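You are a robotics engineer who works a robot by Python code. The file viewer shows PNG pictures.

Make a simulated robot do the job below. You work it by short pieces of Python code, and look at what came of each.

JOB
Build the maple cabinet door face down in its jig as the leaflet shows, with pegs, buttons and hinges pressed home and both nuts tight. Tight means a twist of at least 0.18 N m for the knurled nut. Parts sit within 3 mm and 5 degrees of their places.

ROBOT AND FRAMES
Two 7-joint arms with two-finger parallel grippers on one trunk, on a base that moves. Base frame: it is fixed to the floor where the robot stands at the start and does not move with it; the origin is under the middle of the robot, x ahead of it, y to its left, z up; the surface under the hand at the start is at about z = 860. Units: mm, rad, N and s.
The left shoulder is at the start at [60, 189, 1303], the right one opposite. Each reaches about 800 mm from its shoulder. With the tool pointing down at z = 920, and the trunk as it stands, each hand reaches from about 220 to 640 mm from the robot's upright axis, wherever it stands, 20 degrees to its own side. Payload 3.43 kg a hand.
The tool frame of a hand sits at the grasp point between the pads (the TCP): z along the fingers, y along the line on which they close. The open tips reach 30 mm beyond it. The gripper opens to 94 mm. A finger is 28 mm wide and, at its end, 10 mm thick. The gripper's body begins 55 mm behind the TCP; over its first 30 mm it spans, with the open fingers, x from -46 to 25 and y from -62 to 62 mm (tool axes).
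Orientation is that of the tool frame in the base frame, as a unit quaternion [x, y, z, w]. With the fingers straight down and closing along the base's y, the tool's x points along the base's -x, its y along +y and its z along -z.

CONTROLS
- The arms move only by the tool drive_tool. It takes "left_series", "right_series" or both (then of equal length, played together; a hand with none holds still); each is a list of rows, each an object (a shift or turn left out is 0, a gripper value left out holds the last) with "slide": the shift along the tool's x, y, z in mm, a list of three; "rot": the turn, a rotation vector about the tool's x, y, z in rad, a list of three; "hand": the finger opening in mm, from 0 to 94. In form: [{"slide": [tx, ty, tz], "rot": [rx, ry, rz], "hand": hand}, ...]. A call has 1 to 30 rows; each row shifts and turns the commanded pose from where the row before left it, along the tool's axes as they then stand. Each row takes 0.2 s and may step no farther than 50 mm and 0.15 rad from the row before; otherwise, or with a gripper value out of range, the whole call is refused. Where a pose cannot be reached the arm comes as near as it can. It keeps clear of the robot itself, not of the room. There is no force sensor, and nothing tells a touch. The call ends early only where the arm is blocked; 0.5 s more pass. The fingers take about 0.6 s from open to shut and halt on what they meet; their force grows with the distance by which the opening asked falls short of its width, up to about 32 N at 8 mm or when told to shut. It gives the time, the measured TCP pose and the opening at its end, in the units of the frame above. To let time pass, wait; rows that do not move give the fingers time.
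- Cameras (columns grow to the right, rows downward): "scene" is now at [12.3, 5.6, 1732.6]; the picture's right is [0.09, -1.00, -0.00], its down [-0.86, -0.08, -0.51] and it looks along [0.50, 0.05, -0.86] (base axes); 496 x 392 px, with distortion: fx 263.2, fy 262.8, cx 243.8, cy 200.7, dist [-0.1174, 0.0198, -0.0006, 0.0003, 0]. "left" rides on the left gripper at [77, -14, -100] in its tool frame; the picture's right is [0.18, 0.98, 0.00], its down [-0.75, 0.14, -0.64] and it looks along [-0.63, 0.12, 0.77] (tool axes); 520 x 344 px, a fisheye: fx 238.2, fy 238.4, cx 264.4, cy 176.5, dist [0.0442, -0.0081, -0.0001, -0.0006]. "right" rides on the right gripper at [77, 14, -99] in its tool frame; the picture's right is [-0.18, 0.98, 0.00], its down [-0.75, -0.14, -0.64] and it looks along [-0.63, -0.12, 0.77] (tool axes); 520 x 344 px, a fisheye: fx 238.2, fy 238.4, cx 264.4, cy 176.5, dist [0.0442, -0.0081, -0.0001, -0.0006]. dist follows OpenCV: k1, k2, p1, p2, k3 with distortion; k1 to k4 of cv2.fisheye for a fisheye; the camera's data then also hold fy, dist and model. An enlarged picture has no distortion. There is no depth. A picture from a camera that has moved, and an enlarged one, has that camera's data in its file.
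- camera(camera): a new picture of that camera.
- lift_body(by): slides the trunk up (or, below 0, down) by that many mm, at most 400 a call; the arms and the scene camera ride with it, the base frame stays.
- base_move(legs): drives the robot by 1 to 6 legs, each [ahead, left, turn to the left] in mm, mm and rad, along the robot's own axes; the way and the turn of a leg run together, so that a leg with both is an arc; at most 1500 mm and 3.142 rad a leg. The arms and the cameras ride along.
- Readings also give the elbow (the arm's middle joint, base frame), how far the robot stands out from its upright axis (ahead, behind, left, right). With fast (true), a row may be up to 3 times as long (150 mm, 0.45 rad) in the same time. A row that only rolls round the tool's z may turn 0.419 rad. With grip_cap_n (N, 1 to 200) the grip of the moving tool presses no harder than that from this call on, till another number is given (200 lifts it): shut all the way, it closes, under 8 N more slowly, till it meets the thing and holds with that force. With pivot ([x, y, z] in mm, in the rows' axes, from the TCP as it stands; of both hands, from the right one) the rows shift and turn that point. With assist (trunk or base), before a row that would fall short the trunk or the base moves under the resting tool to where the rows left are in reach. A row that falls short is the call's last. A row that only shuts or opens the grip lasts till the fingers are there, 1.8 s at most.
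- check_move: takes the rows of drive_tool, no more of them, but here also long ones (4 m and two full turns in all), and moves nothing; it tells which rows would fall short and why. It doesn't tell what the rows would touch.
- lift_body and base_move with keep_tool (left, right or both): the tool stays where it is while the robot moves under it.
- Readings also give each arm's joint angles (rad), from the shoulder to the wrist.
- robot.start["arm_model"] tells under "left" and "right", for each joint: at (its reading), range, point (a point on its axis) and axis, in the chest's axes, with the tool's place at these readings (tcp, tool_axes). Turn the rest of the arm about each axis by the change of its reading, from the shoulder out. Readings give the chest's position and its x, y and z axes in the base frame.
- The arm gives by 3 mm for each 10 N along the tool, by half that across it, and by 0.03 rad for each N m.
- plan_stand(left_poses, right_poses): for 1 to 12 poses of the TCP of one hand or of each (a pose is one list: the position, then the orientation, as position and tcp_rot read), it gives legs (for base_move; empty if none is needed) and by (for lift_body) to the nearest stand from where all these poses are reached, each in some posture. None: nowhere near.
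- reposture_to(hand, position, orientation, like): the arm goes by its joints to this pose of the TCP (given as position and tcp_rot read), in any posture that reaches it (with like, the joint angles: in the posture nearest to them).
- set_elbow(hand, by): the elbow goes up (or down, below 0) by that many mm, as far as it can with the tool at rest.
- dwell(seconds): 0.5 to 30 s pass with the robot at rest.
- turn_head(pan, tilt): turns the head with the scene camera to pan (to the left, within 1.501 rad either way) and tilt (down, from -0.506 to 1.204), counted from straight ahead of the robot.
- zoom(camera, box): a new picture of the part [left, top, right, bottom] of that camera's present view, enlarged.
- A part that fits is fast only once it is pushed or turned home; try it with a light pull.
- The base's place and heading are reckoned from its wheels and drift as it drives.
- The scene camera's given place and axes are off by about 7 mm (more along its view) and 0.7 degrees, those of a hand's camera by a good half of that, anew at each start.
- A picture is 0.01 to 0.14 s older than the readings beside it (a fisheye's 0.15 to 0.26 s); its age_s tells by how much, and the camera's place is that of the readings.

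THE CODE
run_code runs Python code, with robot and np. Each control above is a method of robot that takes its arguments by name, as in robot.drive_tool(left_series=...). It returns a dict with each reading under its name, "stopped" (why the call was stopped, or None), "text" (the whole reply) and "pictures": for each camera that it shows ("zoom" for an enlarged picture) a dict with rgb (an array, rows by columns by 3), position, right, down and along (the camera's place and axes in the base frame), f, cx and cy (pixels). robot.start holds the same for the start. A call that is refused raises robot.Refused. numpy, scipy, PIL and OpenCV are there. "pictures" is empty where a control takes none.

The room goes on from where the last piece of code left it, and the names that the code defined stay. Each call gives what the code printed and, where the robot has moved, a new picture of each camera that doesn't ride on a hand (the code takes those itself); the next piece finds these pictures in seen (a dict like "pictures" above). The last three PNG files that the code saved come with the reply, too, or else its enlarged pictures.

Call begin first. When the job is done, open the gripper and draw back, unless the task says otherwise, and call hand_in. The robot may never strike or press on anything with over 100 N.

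Request:
begin()

```text
The code runs in /workdir/runs/start0.
time_s: 0.0
left_position: [278.3, 66.7, 1171.6]
left_tcp_rot: [0.0, 1.0, 0.001, 0.001]
left_finger_gap: 94.1
left_joint angles: [-0.508, 0.028, 0.318, 2.304, 0.0, 0.492, 0.508]
left_elbow: [140.7, 145.8, 1598.9]
right_position: [321.1, -260.6, 1167.5]
right_tcp_rot: [0.0, 1.0, 0.0, 0.0]
right_finger_gap: 94.0
right_joint angles: [0.267, 0.079, 0.337, 2.22, 0.0, 0.506, -0.267]
right_elbow: [164.1, -216.8, 1593.7]
trunk travel left (down, up): [-875.0, 115.0]
robot x, y, heading: [4.6, 1.1, 0.001]
stands out: [371.0, 230.0, 277.0, 323.0]
chest position: [1.3, -0.6, 1302.2]
chest axes: [[1.0, 0.0, -0.0007], [0.0, 1.0, 0.0005], [0.0007, -0.0005, 1.0]]
head pan, tilt: [0.091, 1.038]
at 0 s; pictures: scene
```

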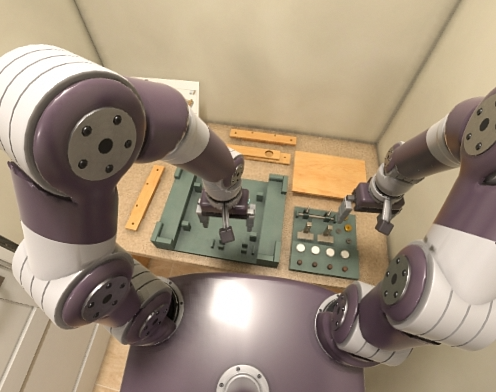

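```python
from PIL import Image
import json, os
print(robot.start.keys())
print(robot.start['text'])
print(robot.start['arm_model'])
def save(p,name,scale=1):
    im=Image.fromarray(p['rgb'])
    if scale!=1: im=im.resize((int(im.width*scale),int(im.height*scale)),Image.LANCZOS)
    im.save(name)
for c in ['left','right']:
    r=robot.camera(camera=c)
    p=r['pictures'][c]
    print({k:v for k,v in p.items() if k!='rgb'})
    save(p,c+'.png',2)
r=robot.zoom(camera='scene',box=[110,60,400,290])
p=r['pictures']['zoom']
print({k:v for k,v in p.items() if k!='rgb'}, p['rgb'].shape)
save(p,'z.png')
```

```text
dict_keys(['stopped', 'text', 'time_s', 'left_position', 'left_tcp_rot', 'left_finger_gap', 'left_joint angles', 'left_elbow', 'right_position', 'right_tcp_rot', 'right_finger_gap', 'right_joint angles', 'right_elbow', 'trunk travel left (down, up)', 'robot x, y, heading', 'stands out', 'chest position', 'chest axes', 'head pan, tilt', 'pictures', 'arm_model'])
time_s: 0.0
left_position: [278.3, 66.7, 1171.6]
left_tcp_rot: [0.0, 1.0, 0.001, 0.001]
left_finger_gap: 94.1
left_joint angles: [-0.508, 0.028, 0.318, 2.304, 0.0, 0.492, 0.508]
left_elbow: [140.7, 145.8, 1598.9]
right_position: [321.1, -260.6, 1167.5]
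right_tcp_rot: [0.0, 1.0, 0.0, 0.0]
right_finger_gap: 94.0
right_joint angles: [0.267, 0.079, 0.337, 2.22, 0.0, 0.506, -0.267]
right_elbow: [164.1, -216.8, 1593.7]
trunk travel left (down, up): [-875.0, 115.0]
robot x, y, heading: [4.6, 1.1, 0.001]
stands out: [371.0, 230.0, 277.0, 323.0]
chest position: [1.3, -0.6, 1302.2]
chest axes: [[1.0, 0.0, -0.0007], [0.0, 1.0, 0.0005], [0.0007, -0.0005, 1.0]]
head pan, tilt: [0.091, 1.038]
{'left': {'at': [-0.50841, 0.02775, 0.31835, 2.30314, -0.00017, 0.49236, 0.50859], 'range': [[-2.25147, 2.25147], [-0.31416, 2.70526], [-0.45379, 1.65806], [0.03491, 2.56563], [-2.86234, 2.86234], [-2.00713, 0.95993], [-3.00197, 3.00197]], 'point': [[59.1, 189.4, -99.6], [59.0, 189.5, 0.4], [62.8, 187.4, 159.1], [138.2, 145.4, 296.7], [200.7, 110.5, 236.9], [276.7, 68.1, 74.9], [276.8, 68.1, 4.9]], 'axis': [[-0.0007, 0.0005, 1.0], [0.4869, 0.8735, -0.0001], [0.4869, 0.8735, -0.0001], [0.4869, 0.8735, -0.0001], [-0.4136, 0.2306, 0.8808], [0.4869, 0.8734, 0.0], [-0.0008, 0.0004, 1.0]], 'slides': [False, False, False, False, False, False, False], 'tcp': [276.9, 68.0, -130.1], 'tool_axes': [[-1.0, 0.0, -0.0008], [0.0, 1.0, -0.0004], [0.0008, -0.0004, -1.0]]}, 'right': {'at': [0.26669, 0.07924, 0.3372, 2.21919, -0.00017, 0.50597, -0.26669], 'range': [[-2.25147, 2.25147], [-0.31416, 2.70526], [-0.45379, 1.65806], [0.03491, 2.56563], [-2.86234, 2.86234], [-2.00713, 0.95993], [-3.00197, 3.00197]], 'point': [[59.1, -188.2, -99.5], [59.0, -188.2, 0.5], [71.0, -191.4, 158.8], [163.5, -216.7, 290.1], [233.3, -235.7, 231.2], [319.4, -259.3, 70.4], [319.4, -259.3, 0.4]], 'axis': [[0.0007, -0.0005, -1.0], [0.2635, 0.9646, -0.0003], [0.2635, 0.9646, -0.0003], [0.2635, 0.9646, -0.0003], [0.4681, -0.1281, -0.8743], [0.2634, 0.9647, -0.0003], [0.0007, -0.0005, -1.0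]], 'slides': [False, False, False, False, False, False, False], 'tcp': [319.5, -259.4, -134.6], 'tool_axes': [[-1.0, -0.0001, -0.0007], [-0.0001, 1.0, -0.0005], [0.0007, -0.0005, -1.0]]}}
{'position': array([ 201.8,   51.4, 1270.7]), 'right': array([-0.1838,  0.9829,  0.0011]), 'down': array([0.7538, 0.1402, 0.642 ]), 'along': array([ 0.631 ,  0.1189, -0.7667]), 'f': 238.2, 'cx': 264.4, 'cy': 176.5, 'fy': 238.4, 'dist': array([ 0.0442, -0.0081, -0.0001, -0.0006]), 'model': 'fisheye', 'age_s': 0.161}
{'position': array([ 244.7, -245.5, 1265.7]), 'right': array([0.1834, 0.983 , 0.0012]), 'down': array([ 0.7544, -0.1415,  0.6409]), 'along': array([ 0.6302, -0.1166, -0.7676]), 'f': 238.2, 'cx': 264.4, 'cy': 176.5, 'fy': 238.4, 'dist': array([ 0.0442, -0.0081, -0.0001, -0.0006]), 'model': 'fisheye', 'age_s': 0.218}
{'position': array([  12.3,    5.6, 1732.6]), 'right': array([ 9.120e-02, -9.958e-01, -6.000e-04]), 'down': array([-0.8584, -0.0784, -0.5069]), 'along': array([ 0.5047,  0.0467, -0.862 ]), 'f': 413.0, 'cx': 227.6, 'cy': 238.9, 'age_s': 0.093} (388, 496, 3)
at 0 s; pictures: left.png, right.png, z.png
```

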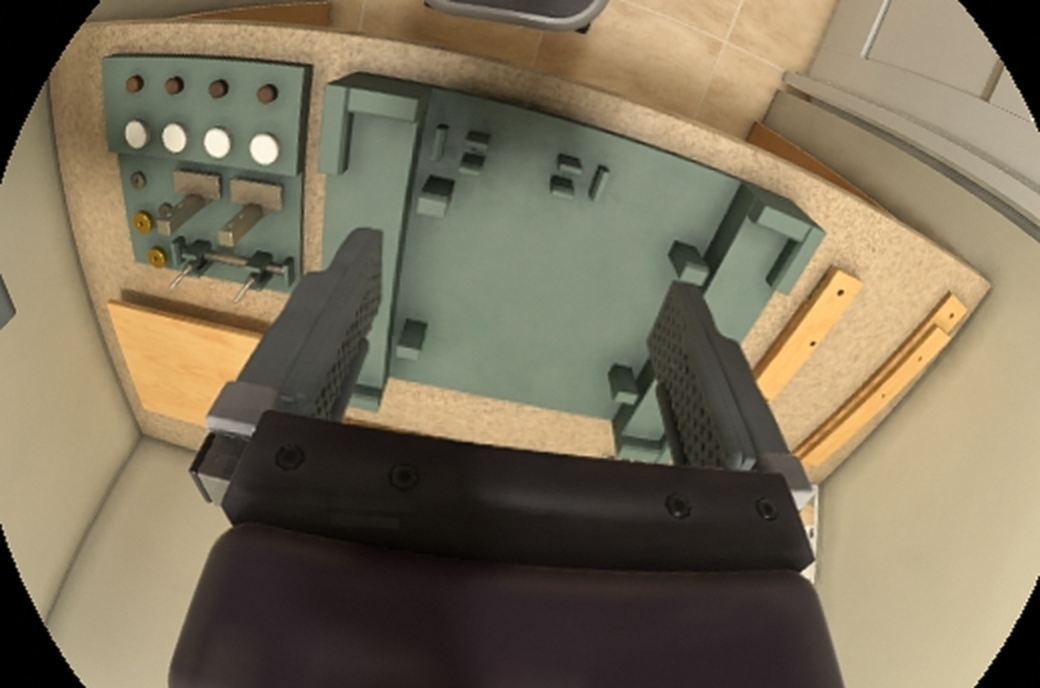

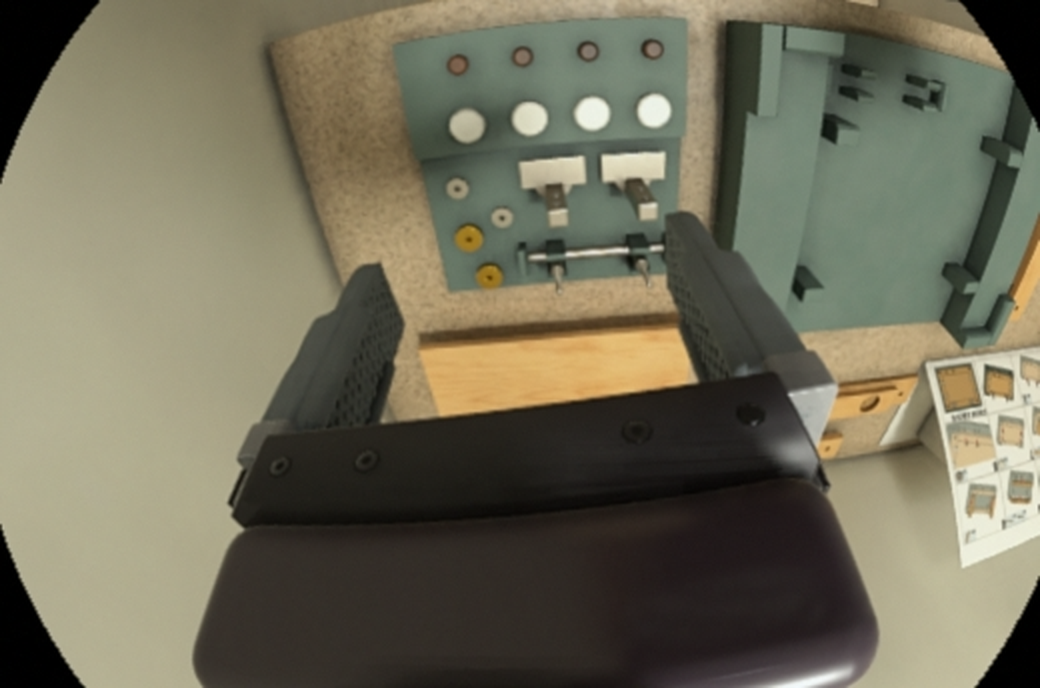

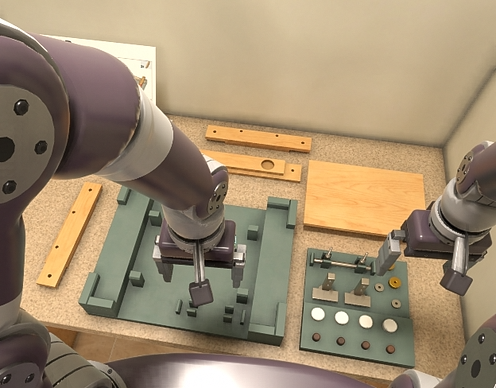

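```python
lib = r'''
import numpy as np, cv2
from PIL import Image, ImageDraw
from scipy.spatial.transform import Rotation as Rot
np.set_printoptions(precision=2, suppress=True, linewidth=160)
ST={}
def upd(r):
    for k,v in r.items():
        if k not in ('pictures','text'): ST[k]=v
    return r
def pose(h):
    return np.array(ST[h+'_position'],float), Rot.from_quat(ST[h+'_tcp_rot'])
R0=Rot.from_quat([0,1,0,0])
def Rdown(yaw=0,pitch=0,roll=0):
    # degrees; yaw about base z, pitch: about (yawed) y (positive: fingers point toward -x), roll about (yawed) x
    return Rot.from_euler('z',yaw,degrees=True)*Rot.from_euler('y',pitch,degrees=True)*Rot.from_euler('x',roll,degrees=True)*R0
def save(p,name,scale=1,rot=0):
    im=Image.fromarray(p['rgb'] if isinstance(p,dict) else p)
    if scale!=1: im=im.resize((int(im.width*scale),int(im.height*scale)),Image.LANCZOS)
    if rot: im=im.rotate(rot,expand=True)
    im.save(name)
def mkrows(p0,r0,p1,r1,step=40,rstep=0.12,hand=None,nmin=1):
    p0=np.array(p0,float);p1=np.array(p1,float)
    dr=(r0.inv()*r1).as_rotvec()
    n=int(max(nmin,np.ceil(np.linalg.norm(p1-p0)/step-1e-9),np.ceil(np.linalg.norm(dr)/rstep-1e-9)))
    rows=[];r=r0
    for i in range(n):
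        row={'slide':r.inv().apply((p1-p0)/n).tolist(),'rot':(dr/n).tolist()}
        if hand is not None: row['hand']=float(hand)
        rows.append(row); r=r*Rot.from_rotvec(dr/n)
    return rows
def show(h):
    p,r=pose(h)
    e=(r*R0.inv()).as_euler('ZYX',degrees=True)
    print(h,p,'ypr',e,'gap',ST[h+'_finger_gap'],'t',ST['time_s'],'stopped',ST.get('stopped'))
'''
open('/workdir/lib0.py','w').write(lib)
exec(lib)
upd(robot.start)
p,r=pose('left')
rows=mkrows(p,r,[250,420,1200],Rdown(30))
c=robot.check_move(left_series=rows); print(c['text'])
```

```text
every row is in reach
at 0 s; pictures: scene
```

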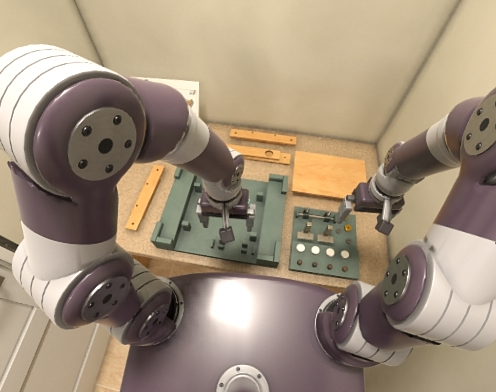

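```python
lib1 = r'''
def ray(p,u,v):
    fx=p['f'];fy=p.get('fy',fx)
    K=np.array([[fx,0,p['cx']],[0,fy,p['cy']],[0,0,1.]])
    pt=np.array([[[u,v]]],float)
    if p.get('dist') is not None and p.get('model')=='fisheye':
        x,y=cv2.fisheye.undistortPoints(pt,K,np.array(p['dist'],float))[0,0]
    elif p.get('dist') is not None:
        x,y=cv2.undistortPointsIter(pt,K,np.array(p['dist'],float),None,None,(3,100,1e-9))[0,0]
    else:
        x,y=(u-p['cx'])/fx,(v-p['cy'])/fy
    d=np.array(p['right'])*x+np.array(p['down'])*y+np.array(p['along'])
    return np.array(p['position'],float),d/np.linalg.norm(d)
def onz(p,u,v,z):
    o,d=ray(p,u,v); return o+d*(z-o[2])/d[2]
def proj(p,P):
    P=np.atleast_2d(np.array(P,float))-np.array(p['position'])
    C=np.stack([P@np.array(p['right']),P@np.array(p['down']),P@np.array(p['along'])],1)
    fx=p['f'];fy=p.get('fy',fx)
    if p.get('dist') is not None and p.get('model')=='fisheye':
        rr=np.hypot(C[:,0],C[:,1]);th=np.arctan2(rr,C[:,2]);k=p['dist']
        td=th*(1+k[0]*th**2+k[1]*th**4+k[2]*th**6+k[3]*th**8)
        s=td/np.maximum(rr,1e-9);x=C[:,0]*s;y=C[:,1]*s
    else:
        x=C[:,0]/C[:,2];y=C[:,1]/C[:,2]
        if p.get('dist') is not None:
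            k=p['dist'];r2=x*x+y*y;s=1+k[0]*r2+k[1]*r2**2+k[4]*r2**3
            x,y=x*s+2*k[2]*x*y+k[3]*(r2+2*x*x),y*s+k[2]*(r2+2*y*y)+2*k[3]*x*y
    return np.stack([x*fx+p['cx'],y*fy+p['cy']],1)
def tri(rays):
    A=np.zeros((3,3));b=np.zeros(3)
    for o,d in rays:
        M=np.eye(3)-np.outer(d,d);A+=M;b+=M@o
    X=np.linalg.solve(A,b)
    return X,[float(np.linalg.norm(np.cross(X-o,d))) for o,d in rays]
'''
open('/workdir/lib1.py','w').write(lib1)
exec(lib1)
s=seen['scene']; print({k:v for k,v in s.items() if k!='rgb'})
for n,(u,v) in dict(far_right=(378,143),near_right=(390,285),back=(210,122),jig_nl=(150,243),jig_nr=(278,266),jig_fr=(288,177)).items(): print(n,onz(s,u,v,860))
L=robot.camera(camera='left')['pictures']['left']
for n,(u,v) in dict(nl=(494,143),fl=(408,240),fr=(71,218)).items(): print(n,onz(L,u,v,860))
```

```text
{'position': array([  12.3,    5.6, 1732.6]), 'right': array([ 0.09, -1.  , -0.  ]), 'down': array([-0.86, -0.08, -0.51]), 'along': array([ 0.5 ,  0.05, -0.86]), 'f': 263.2, 'cx': 243.8, 'cy': 200.7, 'fy': 262.8, 'dist': array([-0.12,  0.02, -0.  ,  0.  ,  0.  ]), 'model': 'radial', 'age_s': 0.093}
far_right [ 886.47 -534.27  860.  ]
near_right [ 238.62 -468.48  860.  ]
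back [940.05 251.96 860.  ]
jig_nl [317.69 370.8  860.  ]
jig_nr [278.05 -85.77 860.  ]
jig_fr [ 651.38 -116.38  860.  ]
nl [307.67 710.24 860.  ]
fl [731.37 658.9  860.  ]
fr [ 847.95 -512.01  860.  ]
at 0 s; pictures: none, as the robot has not moved
```

```python
p,r=pose('left')
rows=mkrows(p,r,[230,420,1180],Rdown(0))
upd(robot.drive_tool(left_series=rows)); show('left'); print(ST)
r=robot.zoom(camera='scene',box=[90,60,230,170])
save(r['pictures']['zoom'],'z.png',2)
r=robot.zoom(camera='scene',box=[100,100,400,290])
save(r['pictures']['zoom'],'z2.png',2)
```

```text
left [ 230.6  420.3 1177.4] ypr [ 0.   -0.11  0.  ] gap 94.1 t 2.5 stopped None
{'stopped': None, 'time_s': 2.5, 'left_position': [230.6, 420.3, 1177.4], 'left_tcp_rot': [0.0, 1.0, 0.0, 0.001], 'left_finger_gap': 94.1, 'left_joint angles': [0.939, 0.112, 0.3, 2.161, 0.002, 0.571, -0.941], 'left_elbow': [130.0, 277.5, 1590.1], 'right_position': [321.9, -260.1, 1167.6], 'right_tcp_rot': [0.0, 1.0, 0.0, -0.001], 'right_finger_gap': 94.0, 'right_joint angles': [0.267, 0.079, 0.337, 2.22, 0.0, 0.506, -0.269], 'right_elbow': [164.1, -216.8, 1593.7], 'trunk travel left (down, up)': [-875.0, 115.0], 'robot x, y, heading': [4.6, 1.1, 0.001], 'stands out': [371.0, 230.0, 483.0, 322.0], 'chest position': [0.9, 0.8, 1301.7], 'chest axes': [[1.0, 0.0, -0.0006], [0.0, 1.0, -0.0001], [0.0006, 0.0001, 1.0]], 'head pan, tilt': [0.091, 1.038], 'arm_model': {'left': {'at': [-0.50841, 0.02775, 0.31835, 2.30314, -0.00017, 0.49236, 0.50859], 'range': [[-2.25147, 2.25147], [-0.31416, 2.70526], [-0.45379, 1.65806], [0.03491, 2.56563], [-2.86234, 2.86234], [-2.00713, 0.95993], [-3.00197, 3.00197]], 'point': [[59.1, 189.4, -99.6], [59.0, 189.5, 0.4], [62.8, 187.4, 159.1], [138.2, 145.4, 296.7], [200.7, 110.5, 236.9], [276.7, 68.1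, 74.9], [276.8, 68.1, 4.9]], 'axis': [[-0.0007, 0.0005, 1.0], [0.4869, 0.8735, -0.0001], [0.4869, 0.8735, -0.0001], [0.4869, 0.8735, -0.0001], [-0.4136, 0.2306, 0.8808], [0.4869, 0.8734, 0.0], [-0.0008, 0.0004, 1.0]], 'slides': [False, False, False, False, False, False, False], 'tcp': [276.9, 68.0, -130.1], 'tool_axes': [[-1.0, 0.0, -0.0008], [0.0, 1.0, -0.0004], [0.0008, -0.0004, -1.0]]}, 'right': {'at': [0.26669, 0.07924, 0.3372, 2.21919, -0.00017, 0.50597, -0.26669], 'range': [[-2.25147, 2.25147], [-0.31416, 2.70526], [-0.45379, 1.65806], [0.03491, 2.56563], [-2.86234, 2.86234], [-2.00713, 0.95993], [-3.00197, 3.00197]], 'point': [[59.1, -188.2, -99.5], [59.0, -188.2, 0.5], [71.0, -191.4, 158.8], [163.5, -216.7, 290.1], [233.3, -235.7, 231.2], [319.4, -259.3, 70.4], [319.4, -259.3, 0.4]], 'axis': [[0.0007, -0.0005, -1.0], [0.2635, 0.9646, -0.0003], [0.2635, 0.9646, -0.0003], [0.2635, 0.9646, -0.0003], [0.4681, -0.1281, -0.8743], [0.2634, 0.9647, -0.0003], [0.0007, -0.0005, -1.0]], 'slides': [False, False, False, False, False, False, False], 'tcp': [319.5, -259.4, -134.6], 'tool_axes': [[-1.0, -0.0001, -0.0007], [-0.0001, 1.0, -0.0005], [0.0007, -0.0005, -1.0]]}}, "left joints allow a turn about the tool's z of": [1.92, -3.84]}
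at 2 s; pictures: scene, z.png, z2.png
```

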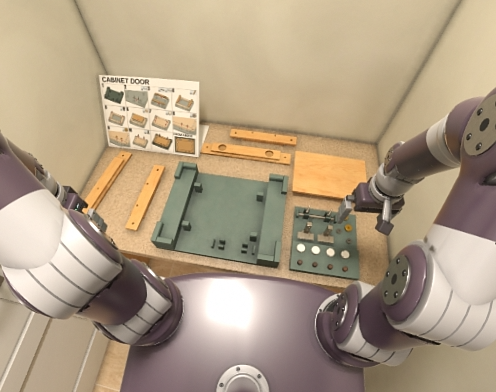

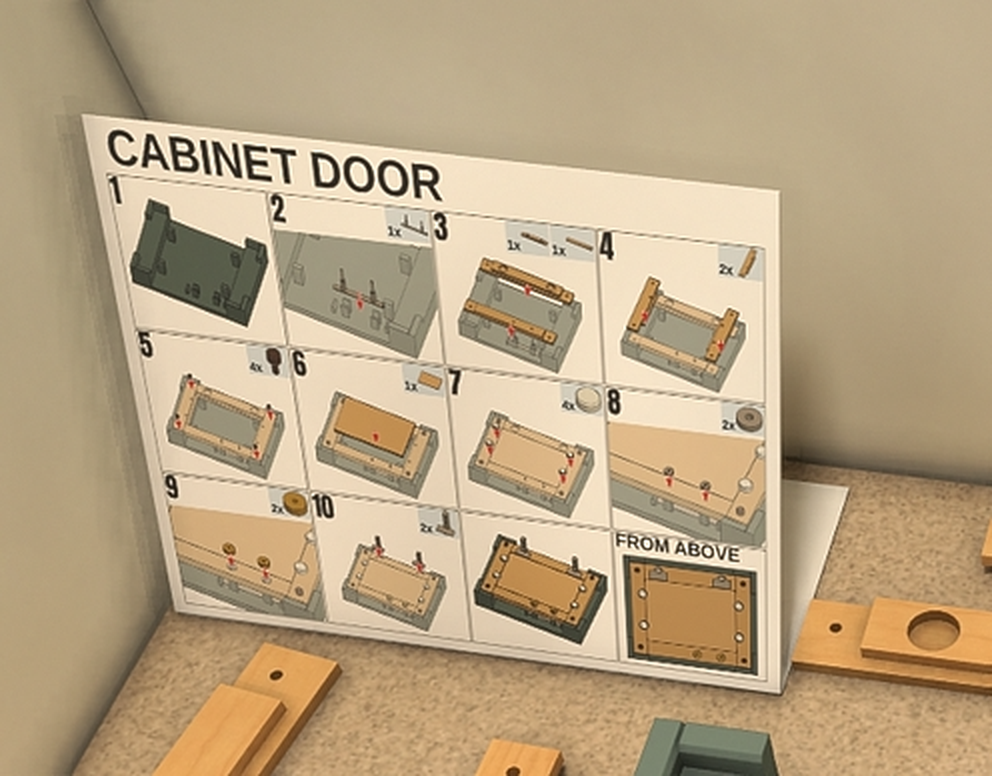

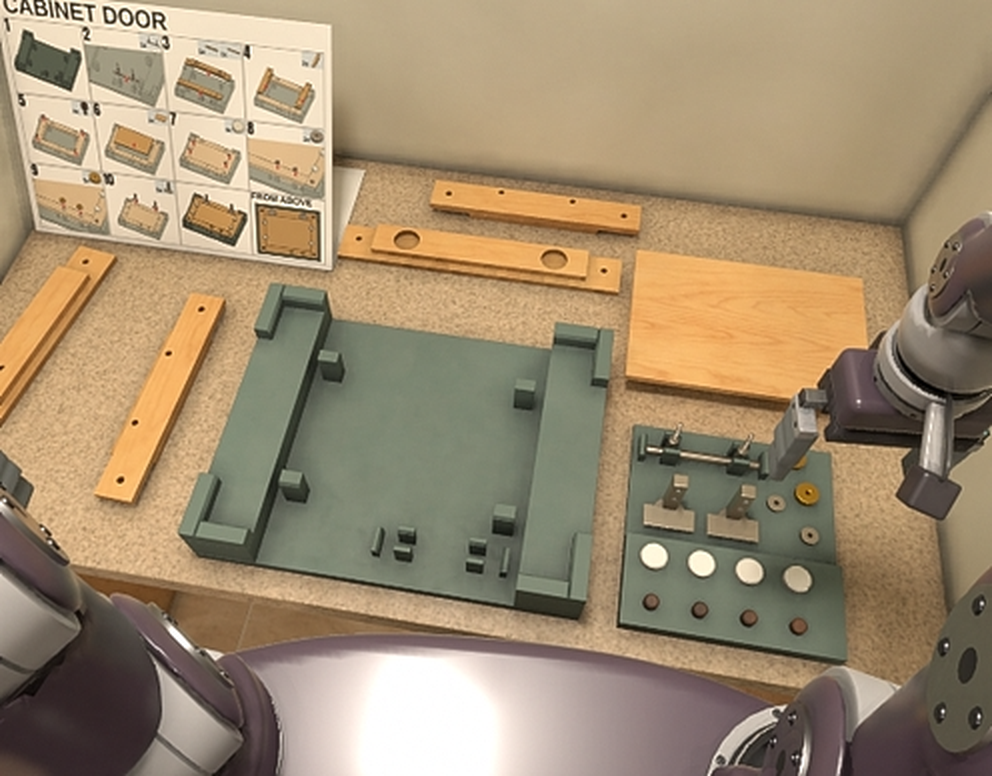

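```python
boxes=[[100,80,155,112],[148,84,203,116],[100,105,155,135]]
for i,b in enumerate(boxes):
    r=robot.zoom(camera='scene',box=b)
    save(r['pictures']['zoom'],f'z{i}.png',2)
```

```text
at 2 s; pictures: z0.png, z1.png, z2.png
```

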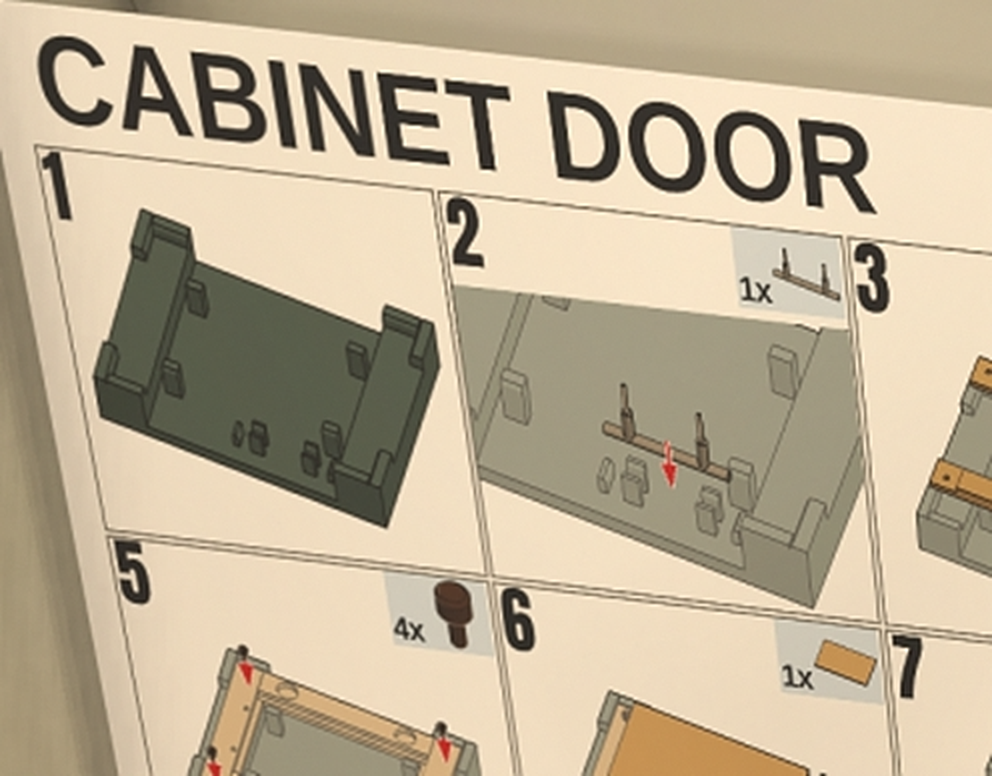

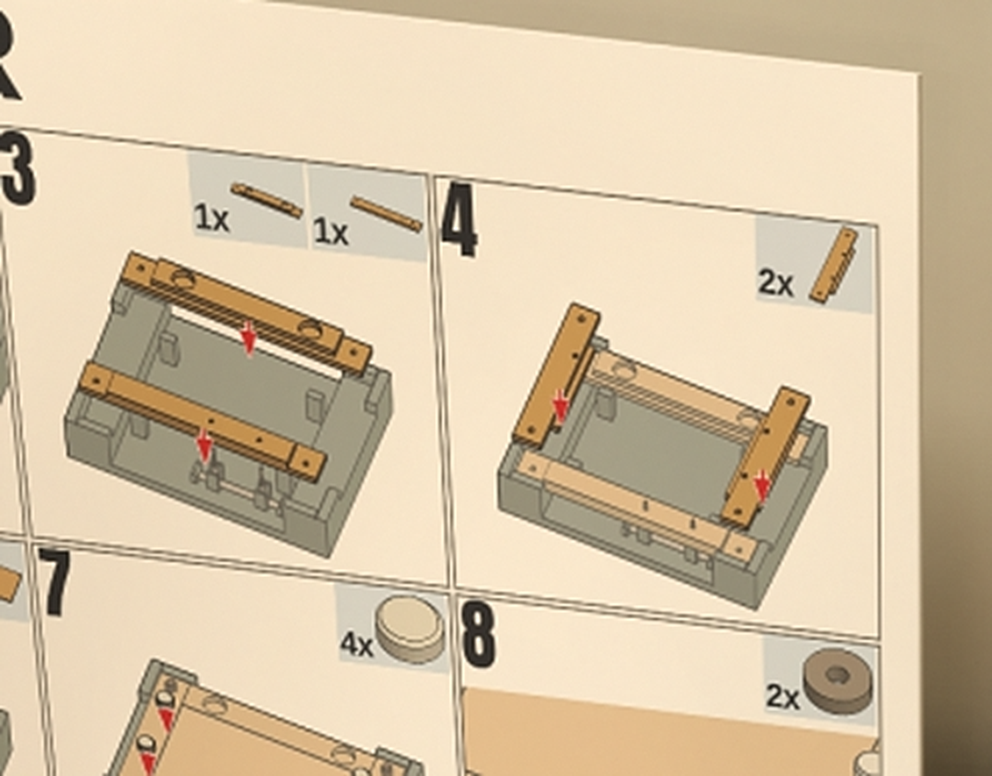

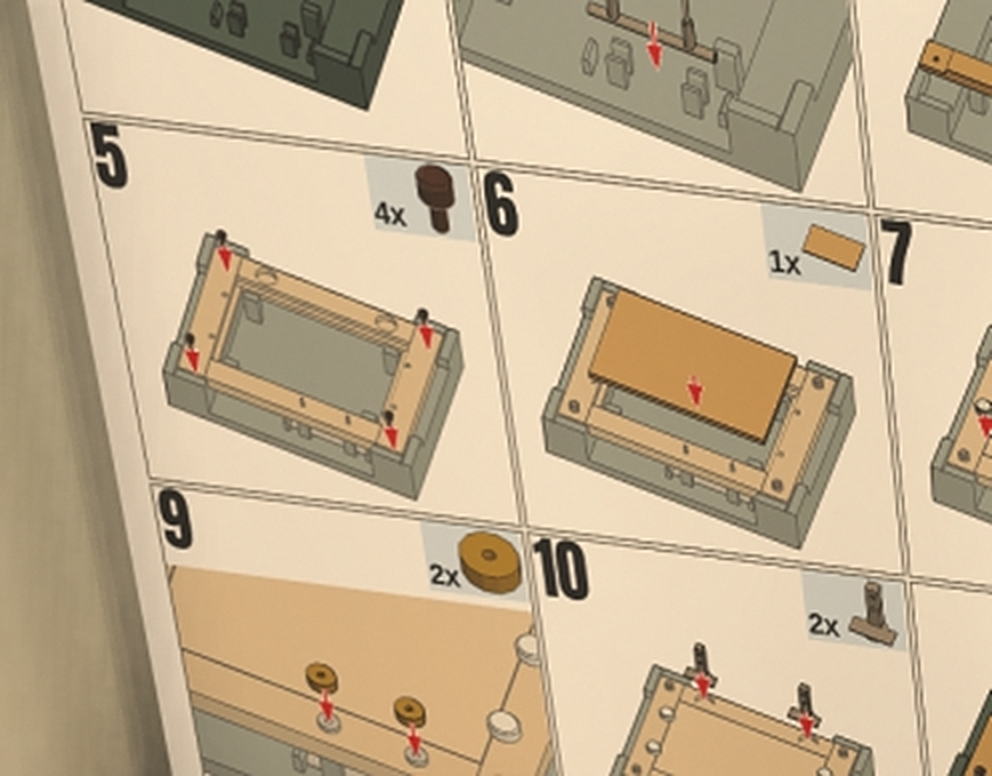

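```python
boxes=[[148,105,203,140],[105,125,160,157],[148,125,203,160]]
for i,b in enumerate(boxes):
    r=robot.zoom(camera='scene',box=b)
    save(r['pictures']['zoom'],f'z{i}.png',2)
```

```text
at 2 s; pictures: z0.png, z1.png, z2.png
```

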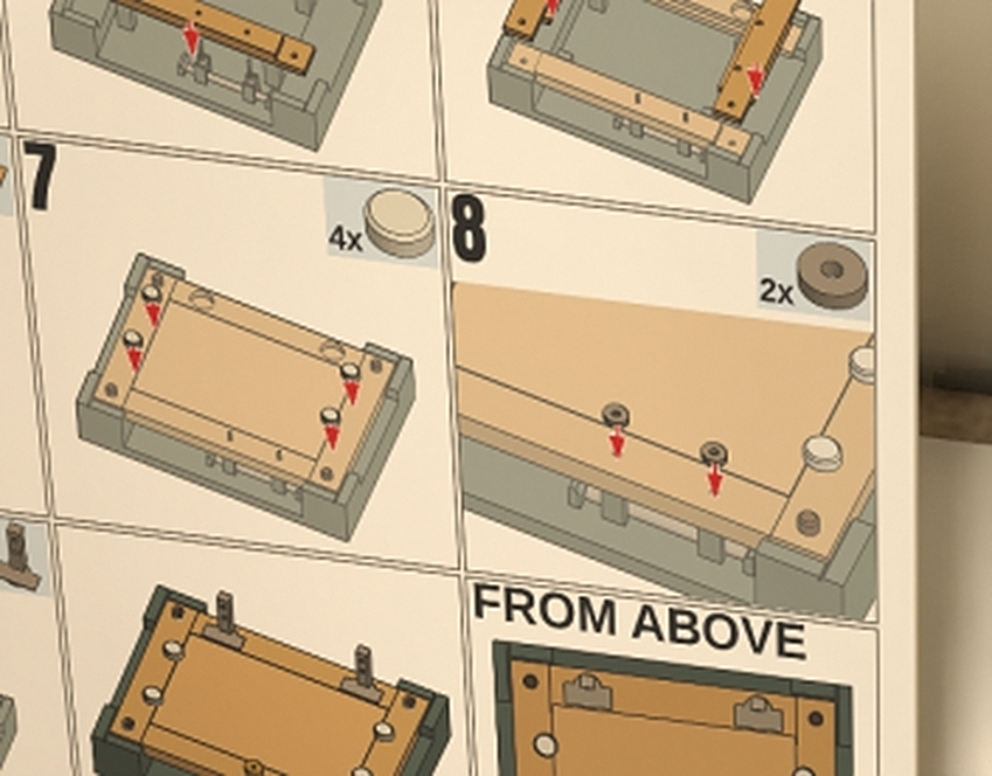

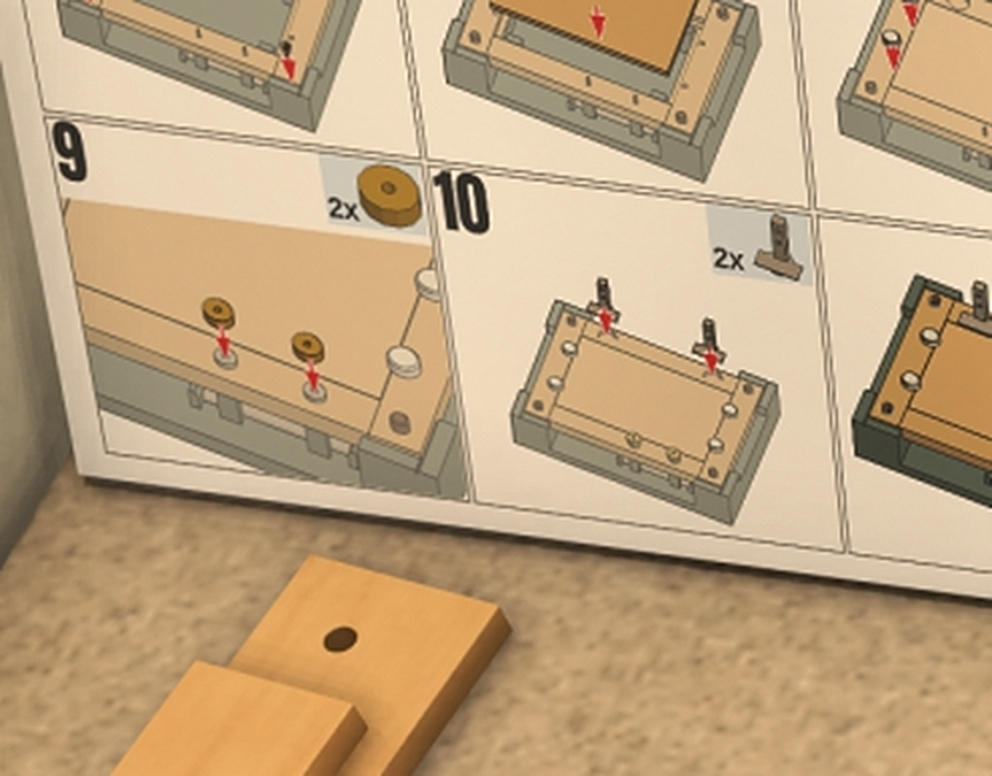

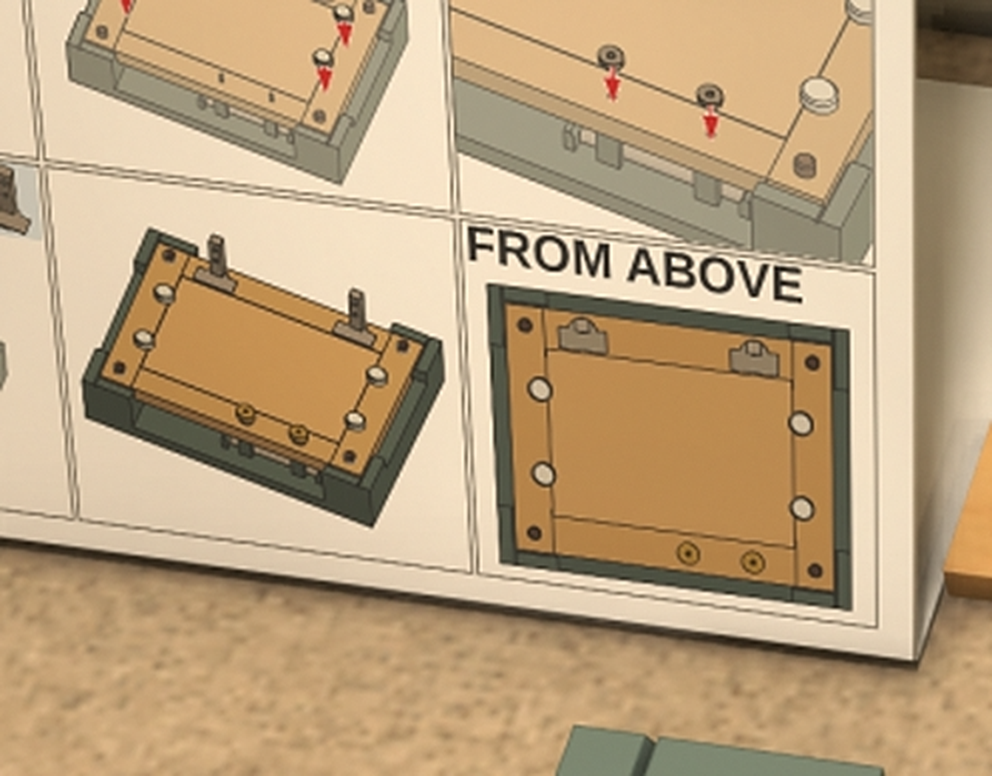

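```python
boxes=[[195,115,305,175],[75,140,185,240],[280,195,370,285]]
for i,b in enumerate(boxes):
    r=robot.zoom(camera='scene',box=b)
    save(r['pictures']['zoom'],f'z{i}.png',2)
```

```text
at 2 s; pictures: z0.png, z1.png, z2.png
```

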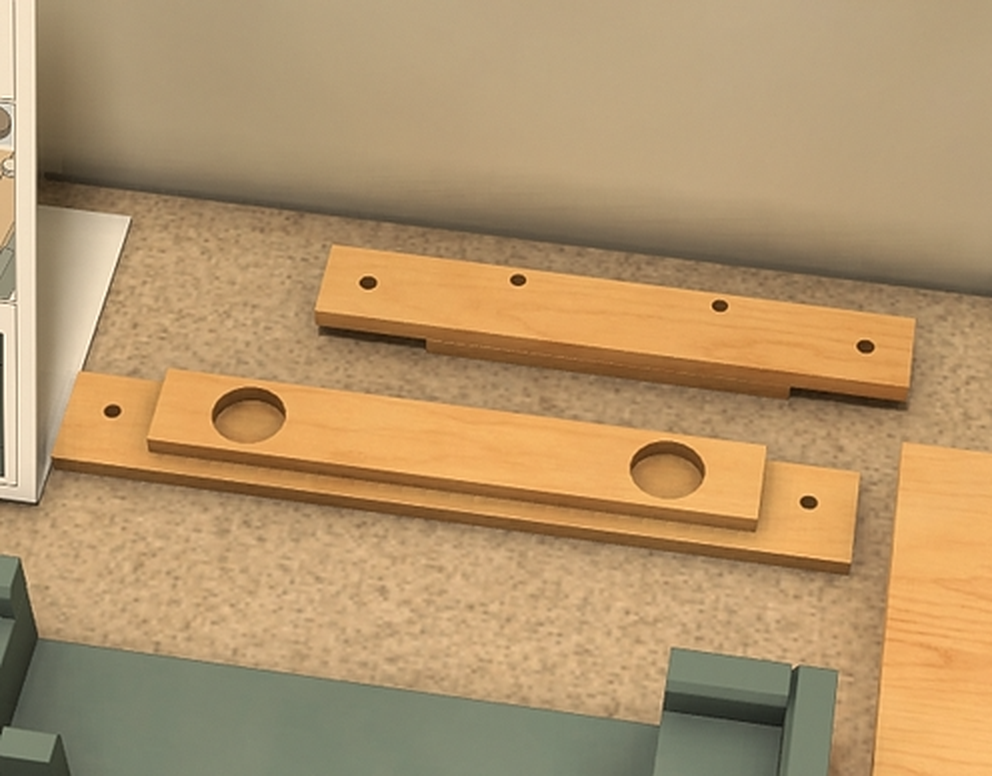

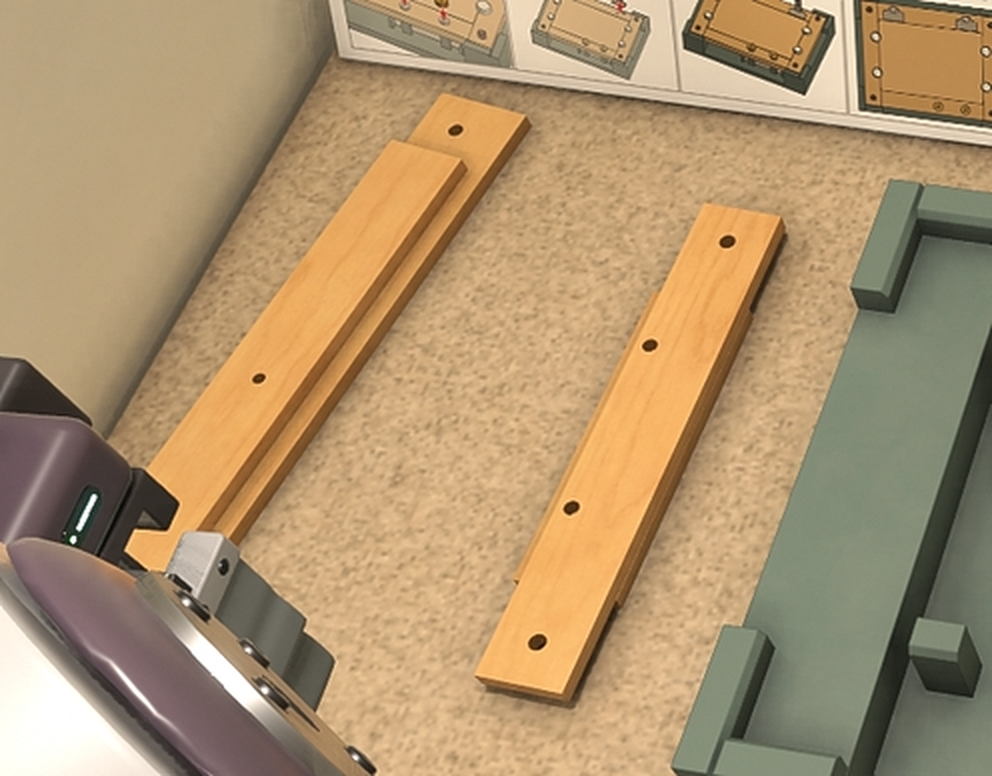

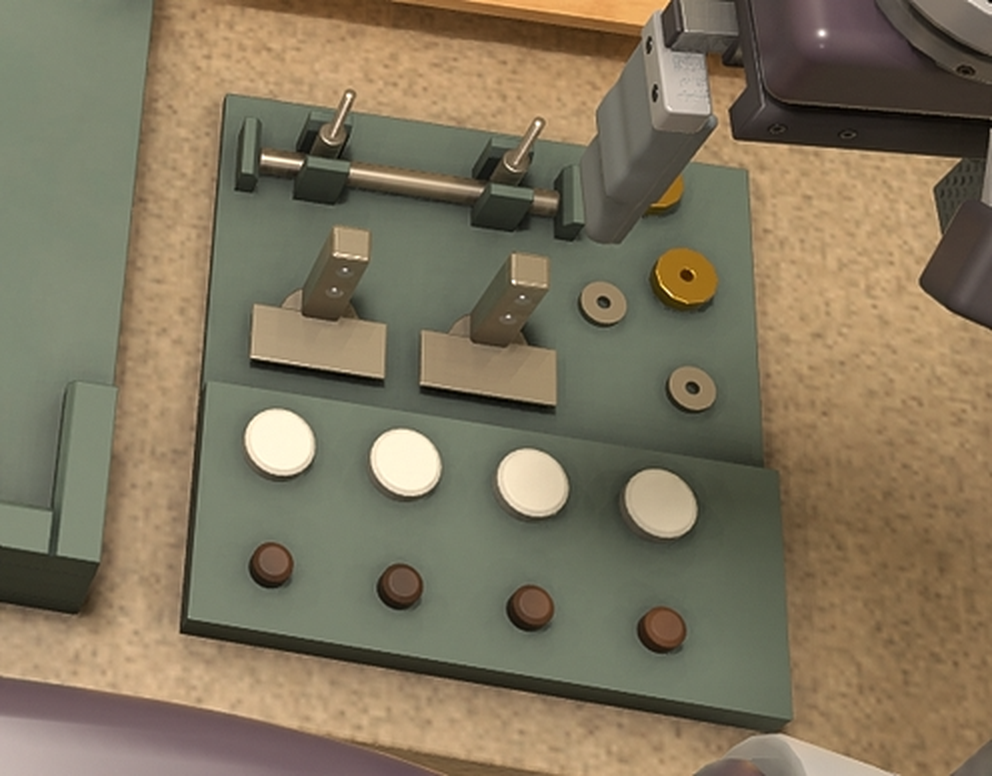

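```python
lib2 = r'''
def drive(h,rows,**kw):
    out=None
    for i in range(0,len(rows),30):
        out=upd(robot.drive_tool(**{h+'_series':rows[i:i+30]},**kw))
        if out['stopped']:
            print('STOPPED:',out['stopped']); break
    return out
def goto(h,p=None,R=None,step=40,rstep=0.12,hand=None,nmin=1,**kw):
    p0,r0=pose(h)
    if p is None: p=p0
    if R is None: R=r0
    return drive(h,mkrows(p0,r0,p,R,step,rstep,hand,nmin),**kw)
def rel(h,d,step=40,nmin=1,**kw):
    p0,r0=pose(h)
    return goto(h,p0+np.array(d,float),r0,step=step,nmin=nmin,**kw)
def chk(h,p,R):
    p0,r0=pose(h)
    return robot.check_move(**{h+'_series':mkrows(p0,r0,p,R,step=100,rstep=0.3)})['text']
def cam(c):
    r=robot.camera(camera=c); upd(r); return r['pictures'][c]
def zoom(c,box):
    r=robot.zoom(camera=c,box=[float(b) for b in box]); return r['pictures']['zoom']
'''
open('/workdir/lib2.py','w').write(lib2)
exec(lib2)
for i in range(5):
    drive('left',[{}] if False else [{'slide':[0,0,0]}]); show('left'); print('   ',ST['right_position'],ST['chest position'],ST['left_joint angles'])
r=robot.camera(camera='left'); print(r['text'])
save(r['pictures']['left'],'left.png',2,180)
```

```text
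left [ 230.5  419.9 1177.6] ypr [0.   0.   0.11] gap 94.1 t 3.6 stopped None
    [321.9, -259.9, 1167.6] [0.9, 1.2, 1301.7] [0.937, 0.108, 0.3, 2.162, -0.002, 0.569, -0.935]
left [ 230.3  420.4 1177.8] ypr [0.   0.   0.11] gap 94.1 t 3.9 stopped None
    [321.9, -259.8, 1167.6] [0.9, 1.3, 1301.7] [0.939, 0.108, 0.3, 2.162, -0.002, 0.571, -0.937]
left [ 230.3  420.4 1177.8] ypr [0.   0.   0.11] gap 94.1 t 4.2 stopped None
    [321.9, -259.9, 1167.6] [0.9, 1.2, 1301.7] [0.939, 0.108, 0.3, 2.162, -0.002, 0.571, -0.937]
left [ 230.3  420.4 1177.8] ypr [0.   0.   0.11] gap 94.1 t 4.5 stopped None
    [321.9, -259.8, 1167.6] [0.9, 1.2, 1301.7] [0.939, 0.108, 0.3, 2.162, -0.002, 0.571, -0.937]
left [ 230.3  420.4 1177.8] ypr [0.   0.   0.11] gap 94.1 t 4.8 stopped None
    [321.9, -259.8, 1167.6] [0.9, 1.2, 1301.7] [0.939, 0.108, 0.3, 2.162, -0.002, 0.571, -0.937]
taken
at 5 s; pictures: scene, left.png
```

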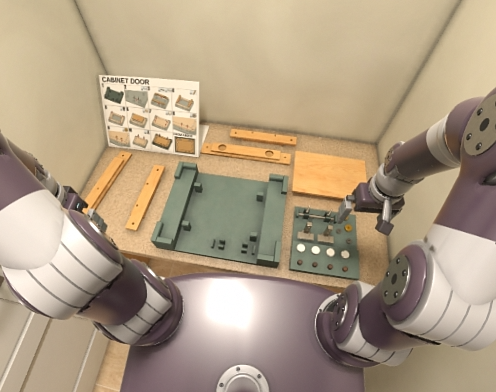

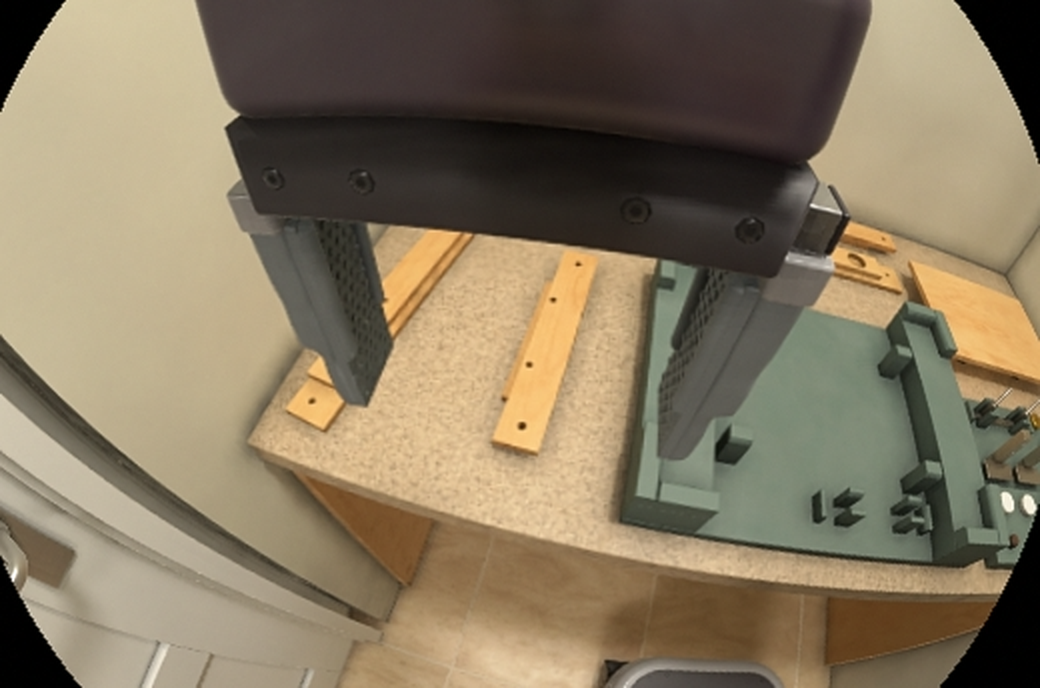

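```python
print(chk('left',[200,420,1150],Rdown(-90)))
goto('left',[200,420,1150],Rdown(-90)); show('left'); print(ST['left_joint angles'],ST['stands out'])
Lp=cam('left'); save(Lp,'left.png',2,180)
```

```text
every row is in reach
left [ 198.7  420.8 1152.7] ypr [-90.16  -0.49  -0.16] gap 94.1 t 8.1 stopped None
[1.033, 0.108, 0.37, 2.206, 0.003, 0.466, -2.609] [371.0, 230.0, 526.0, 321.0]
at 8 s; pictures: scene, left.png
```

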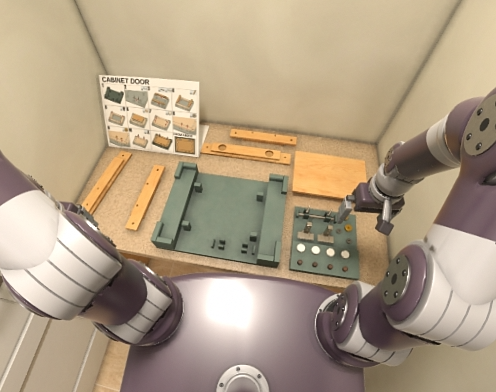

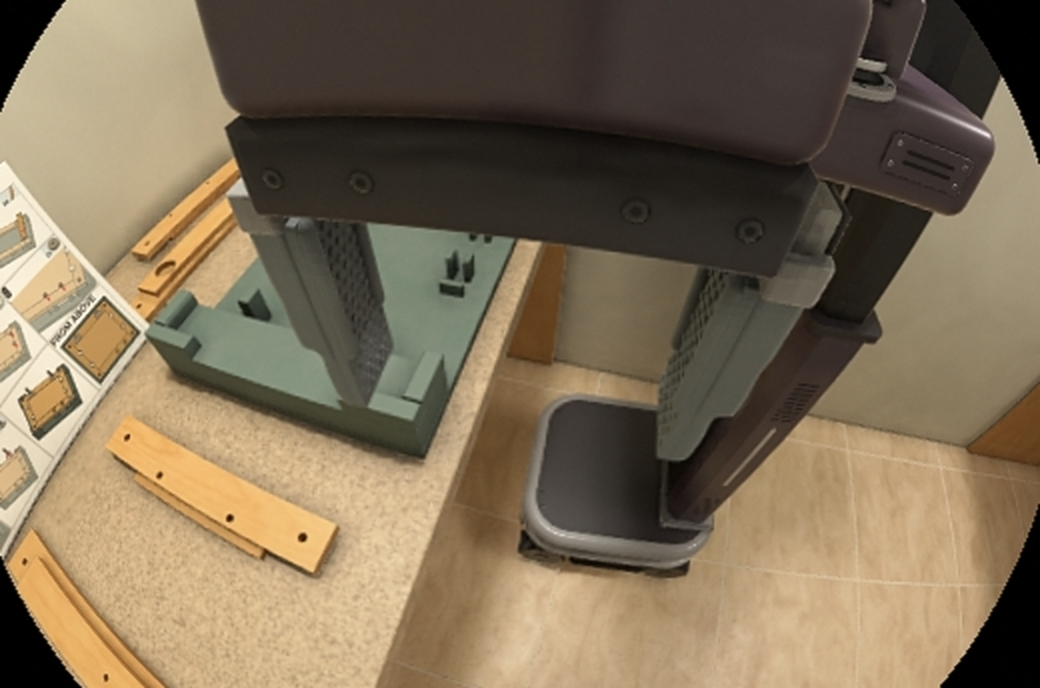

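```python
print({k:v for k,v in Lp.items() if k!='rgb'})
z=zoom('left',[280,20,460,160]); print({k:v for k,v in z.items() if k!='rgb'},z['rgb'].shape); save(z,'z0.png',2,180)
z=zoom('left',[20,170,200,330]); print({k:v for k,v in z.items() if k!='rgb'},z['rgb'].shape); save(z,'z1.png',2,180)
# chest bottom edge etc. on the plane y=const
def ony(p,u,v,y):
    o,d=ray(p,u,v); return o+d*(y-o[1])/d[1]
def f2(u,v): return (520-u/2-0.5,344-v/2-0.5)
for n,(u,v),y in [('chest bottom rear',(950,213),100),('chest bottom front',(820,175),150),('col front',(825,300),50),('col2 front',(810,315),60)]:
    print(n,ony(Lp,*f2(u,v),y))
for (u,v) in [(385,680),(460,450),(535,250)]: print('edge',onz(Lp,*f2(u,v),860))
```

```text
{'position': array([ 186. ,  497.3, 1251.7]), 'right': array([ 0.98,  0.18, -0.01]), 'down': array([ 0.14, -0.75,  0.65]), 'along': array([ 0.11, -0.64, -0.76]), 'f': 238.2, 'cx': 264.4, 'cy': 176.5, 'fy': 238.4, 'dist': array([ 0.04, -0.01, -0.  , -0.  ]), 'model': 'fisheye', 'age_s': 0.16}
{'position': array([ 186. ,  497.3, 1251.7]), 'right': array([ 0.98,  0.18, -0.01]), 'down': array([ 0.14, -0.75,  0.65]), 'along': array([ 0.11, -0.64, -0.76]), 'f': 436.6, 'cx': -28.9, 'cy': 494.3, 'age_s': 0.16} (520, 520, 3)
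{'position': array([ 186. ,  497.3, 1251.7]), 'right': array([ 0.98,  0.18, -0.01]), 'down': array([ 0.14, -0.75,  0.65]), 'along': array([ 0.11, -0.64, -0.76]), 'f': 238.0, 'cx': 510.2, 'cy': 9.4, 'age_s': 0.16} (520, 520, 3)
chest bottom rear [-200.67  100.   1068.24]
chest bottom front [  -5.83  150.   1090.29]
col front [-148.2    50.    875.48]
col2 front [-132.89   60.    854.03]
edge [274.39 521.23 860.  ]
edge [263.39 313.73 860.  ]
edge [237.68  24.11 860.  ]
at 8 s; pictures: z0.png, z1.png
```

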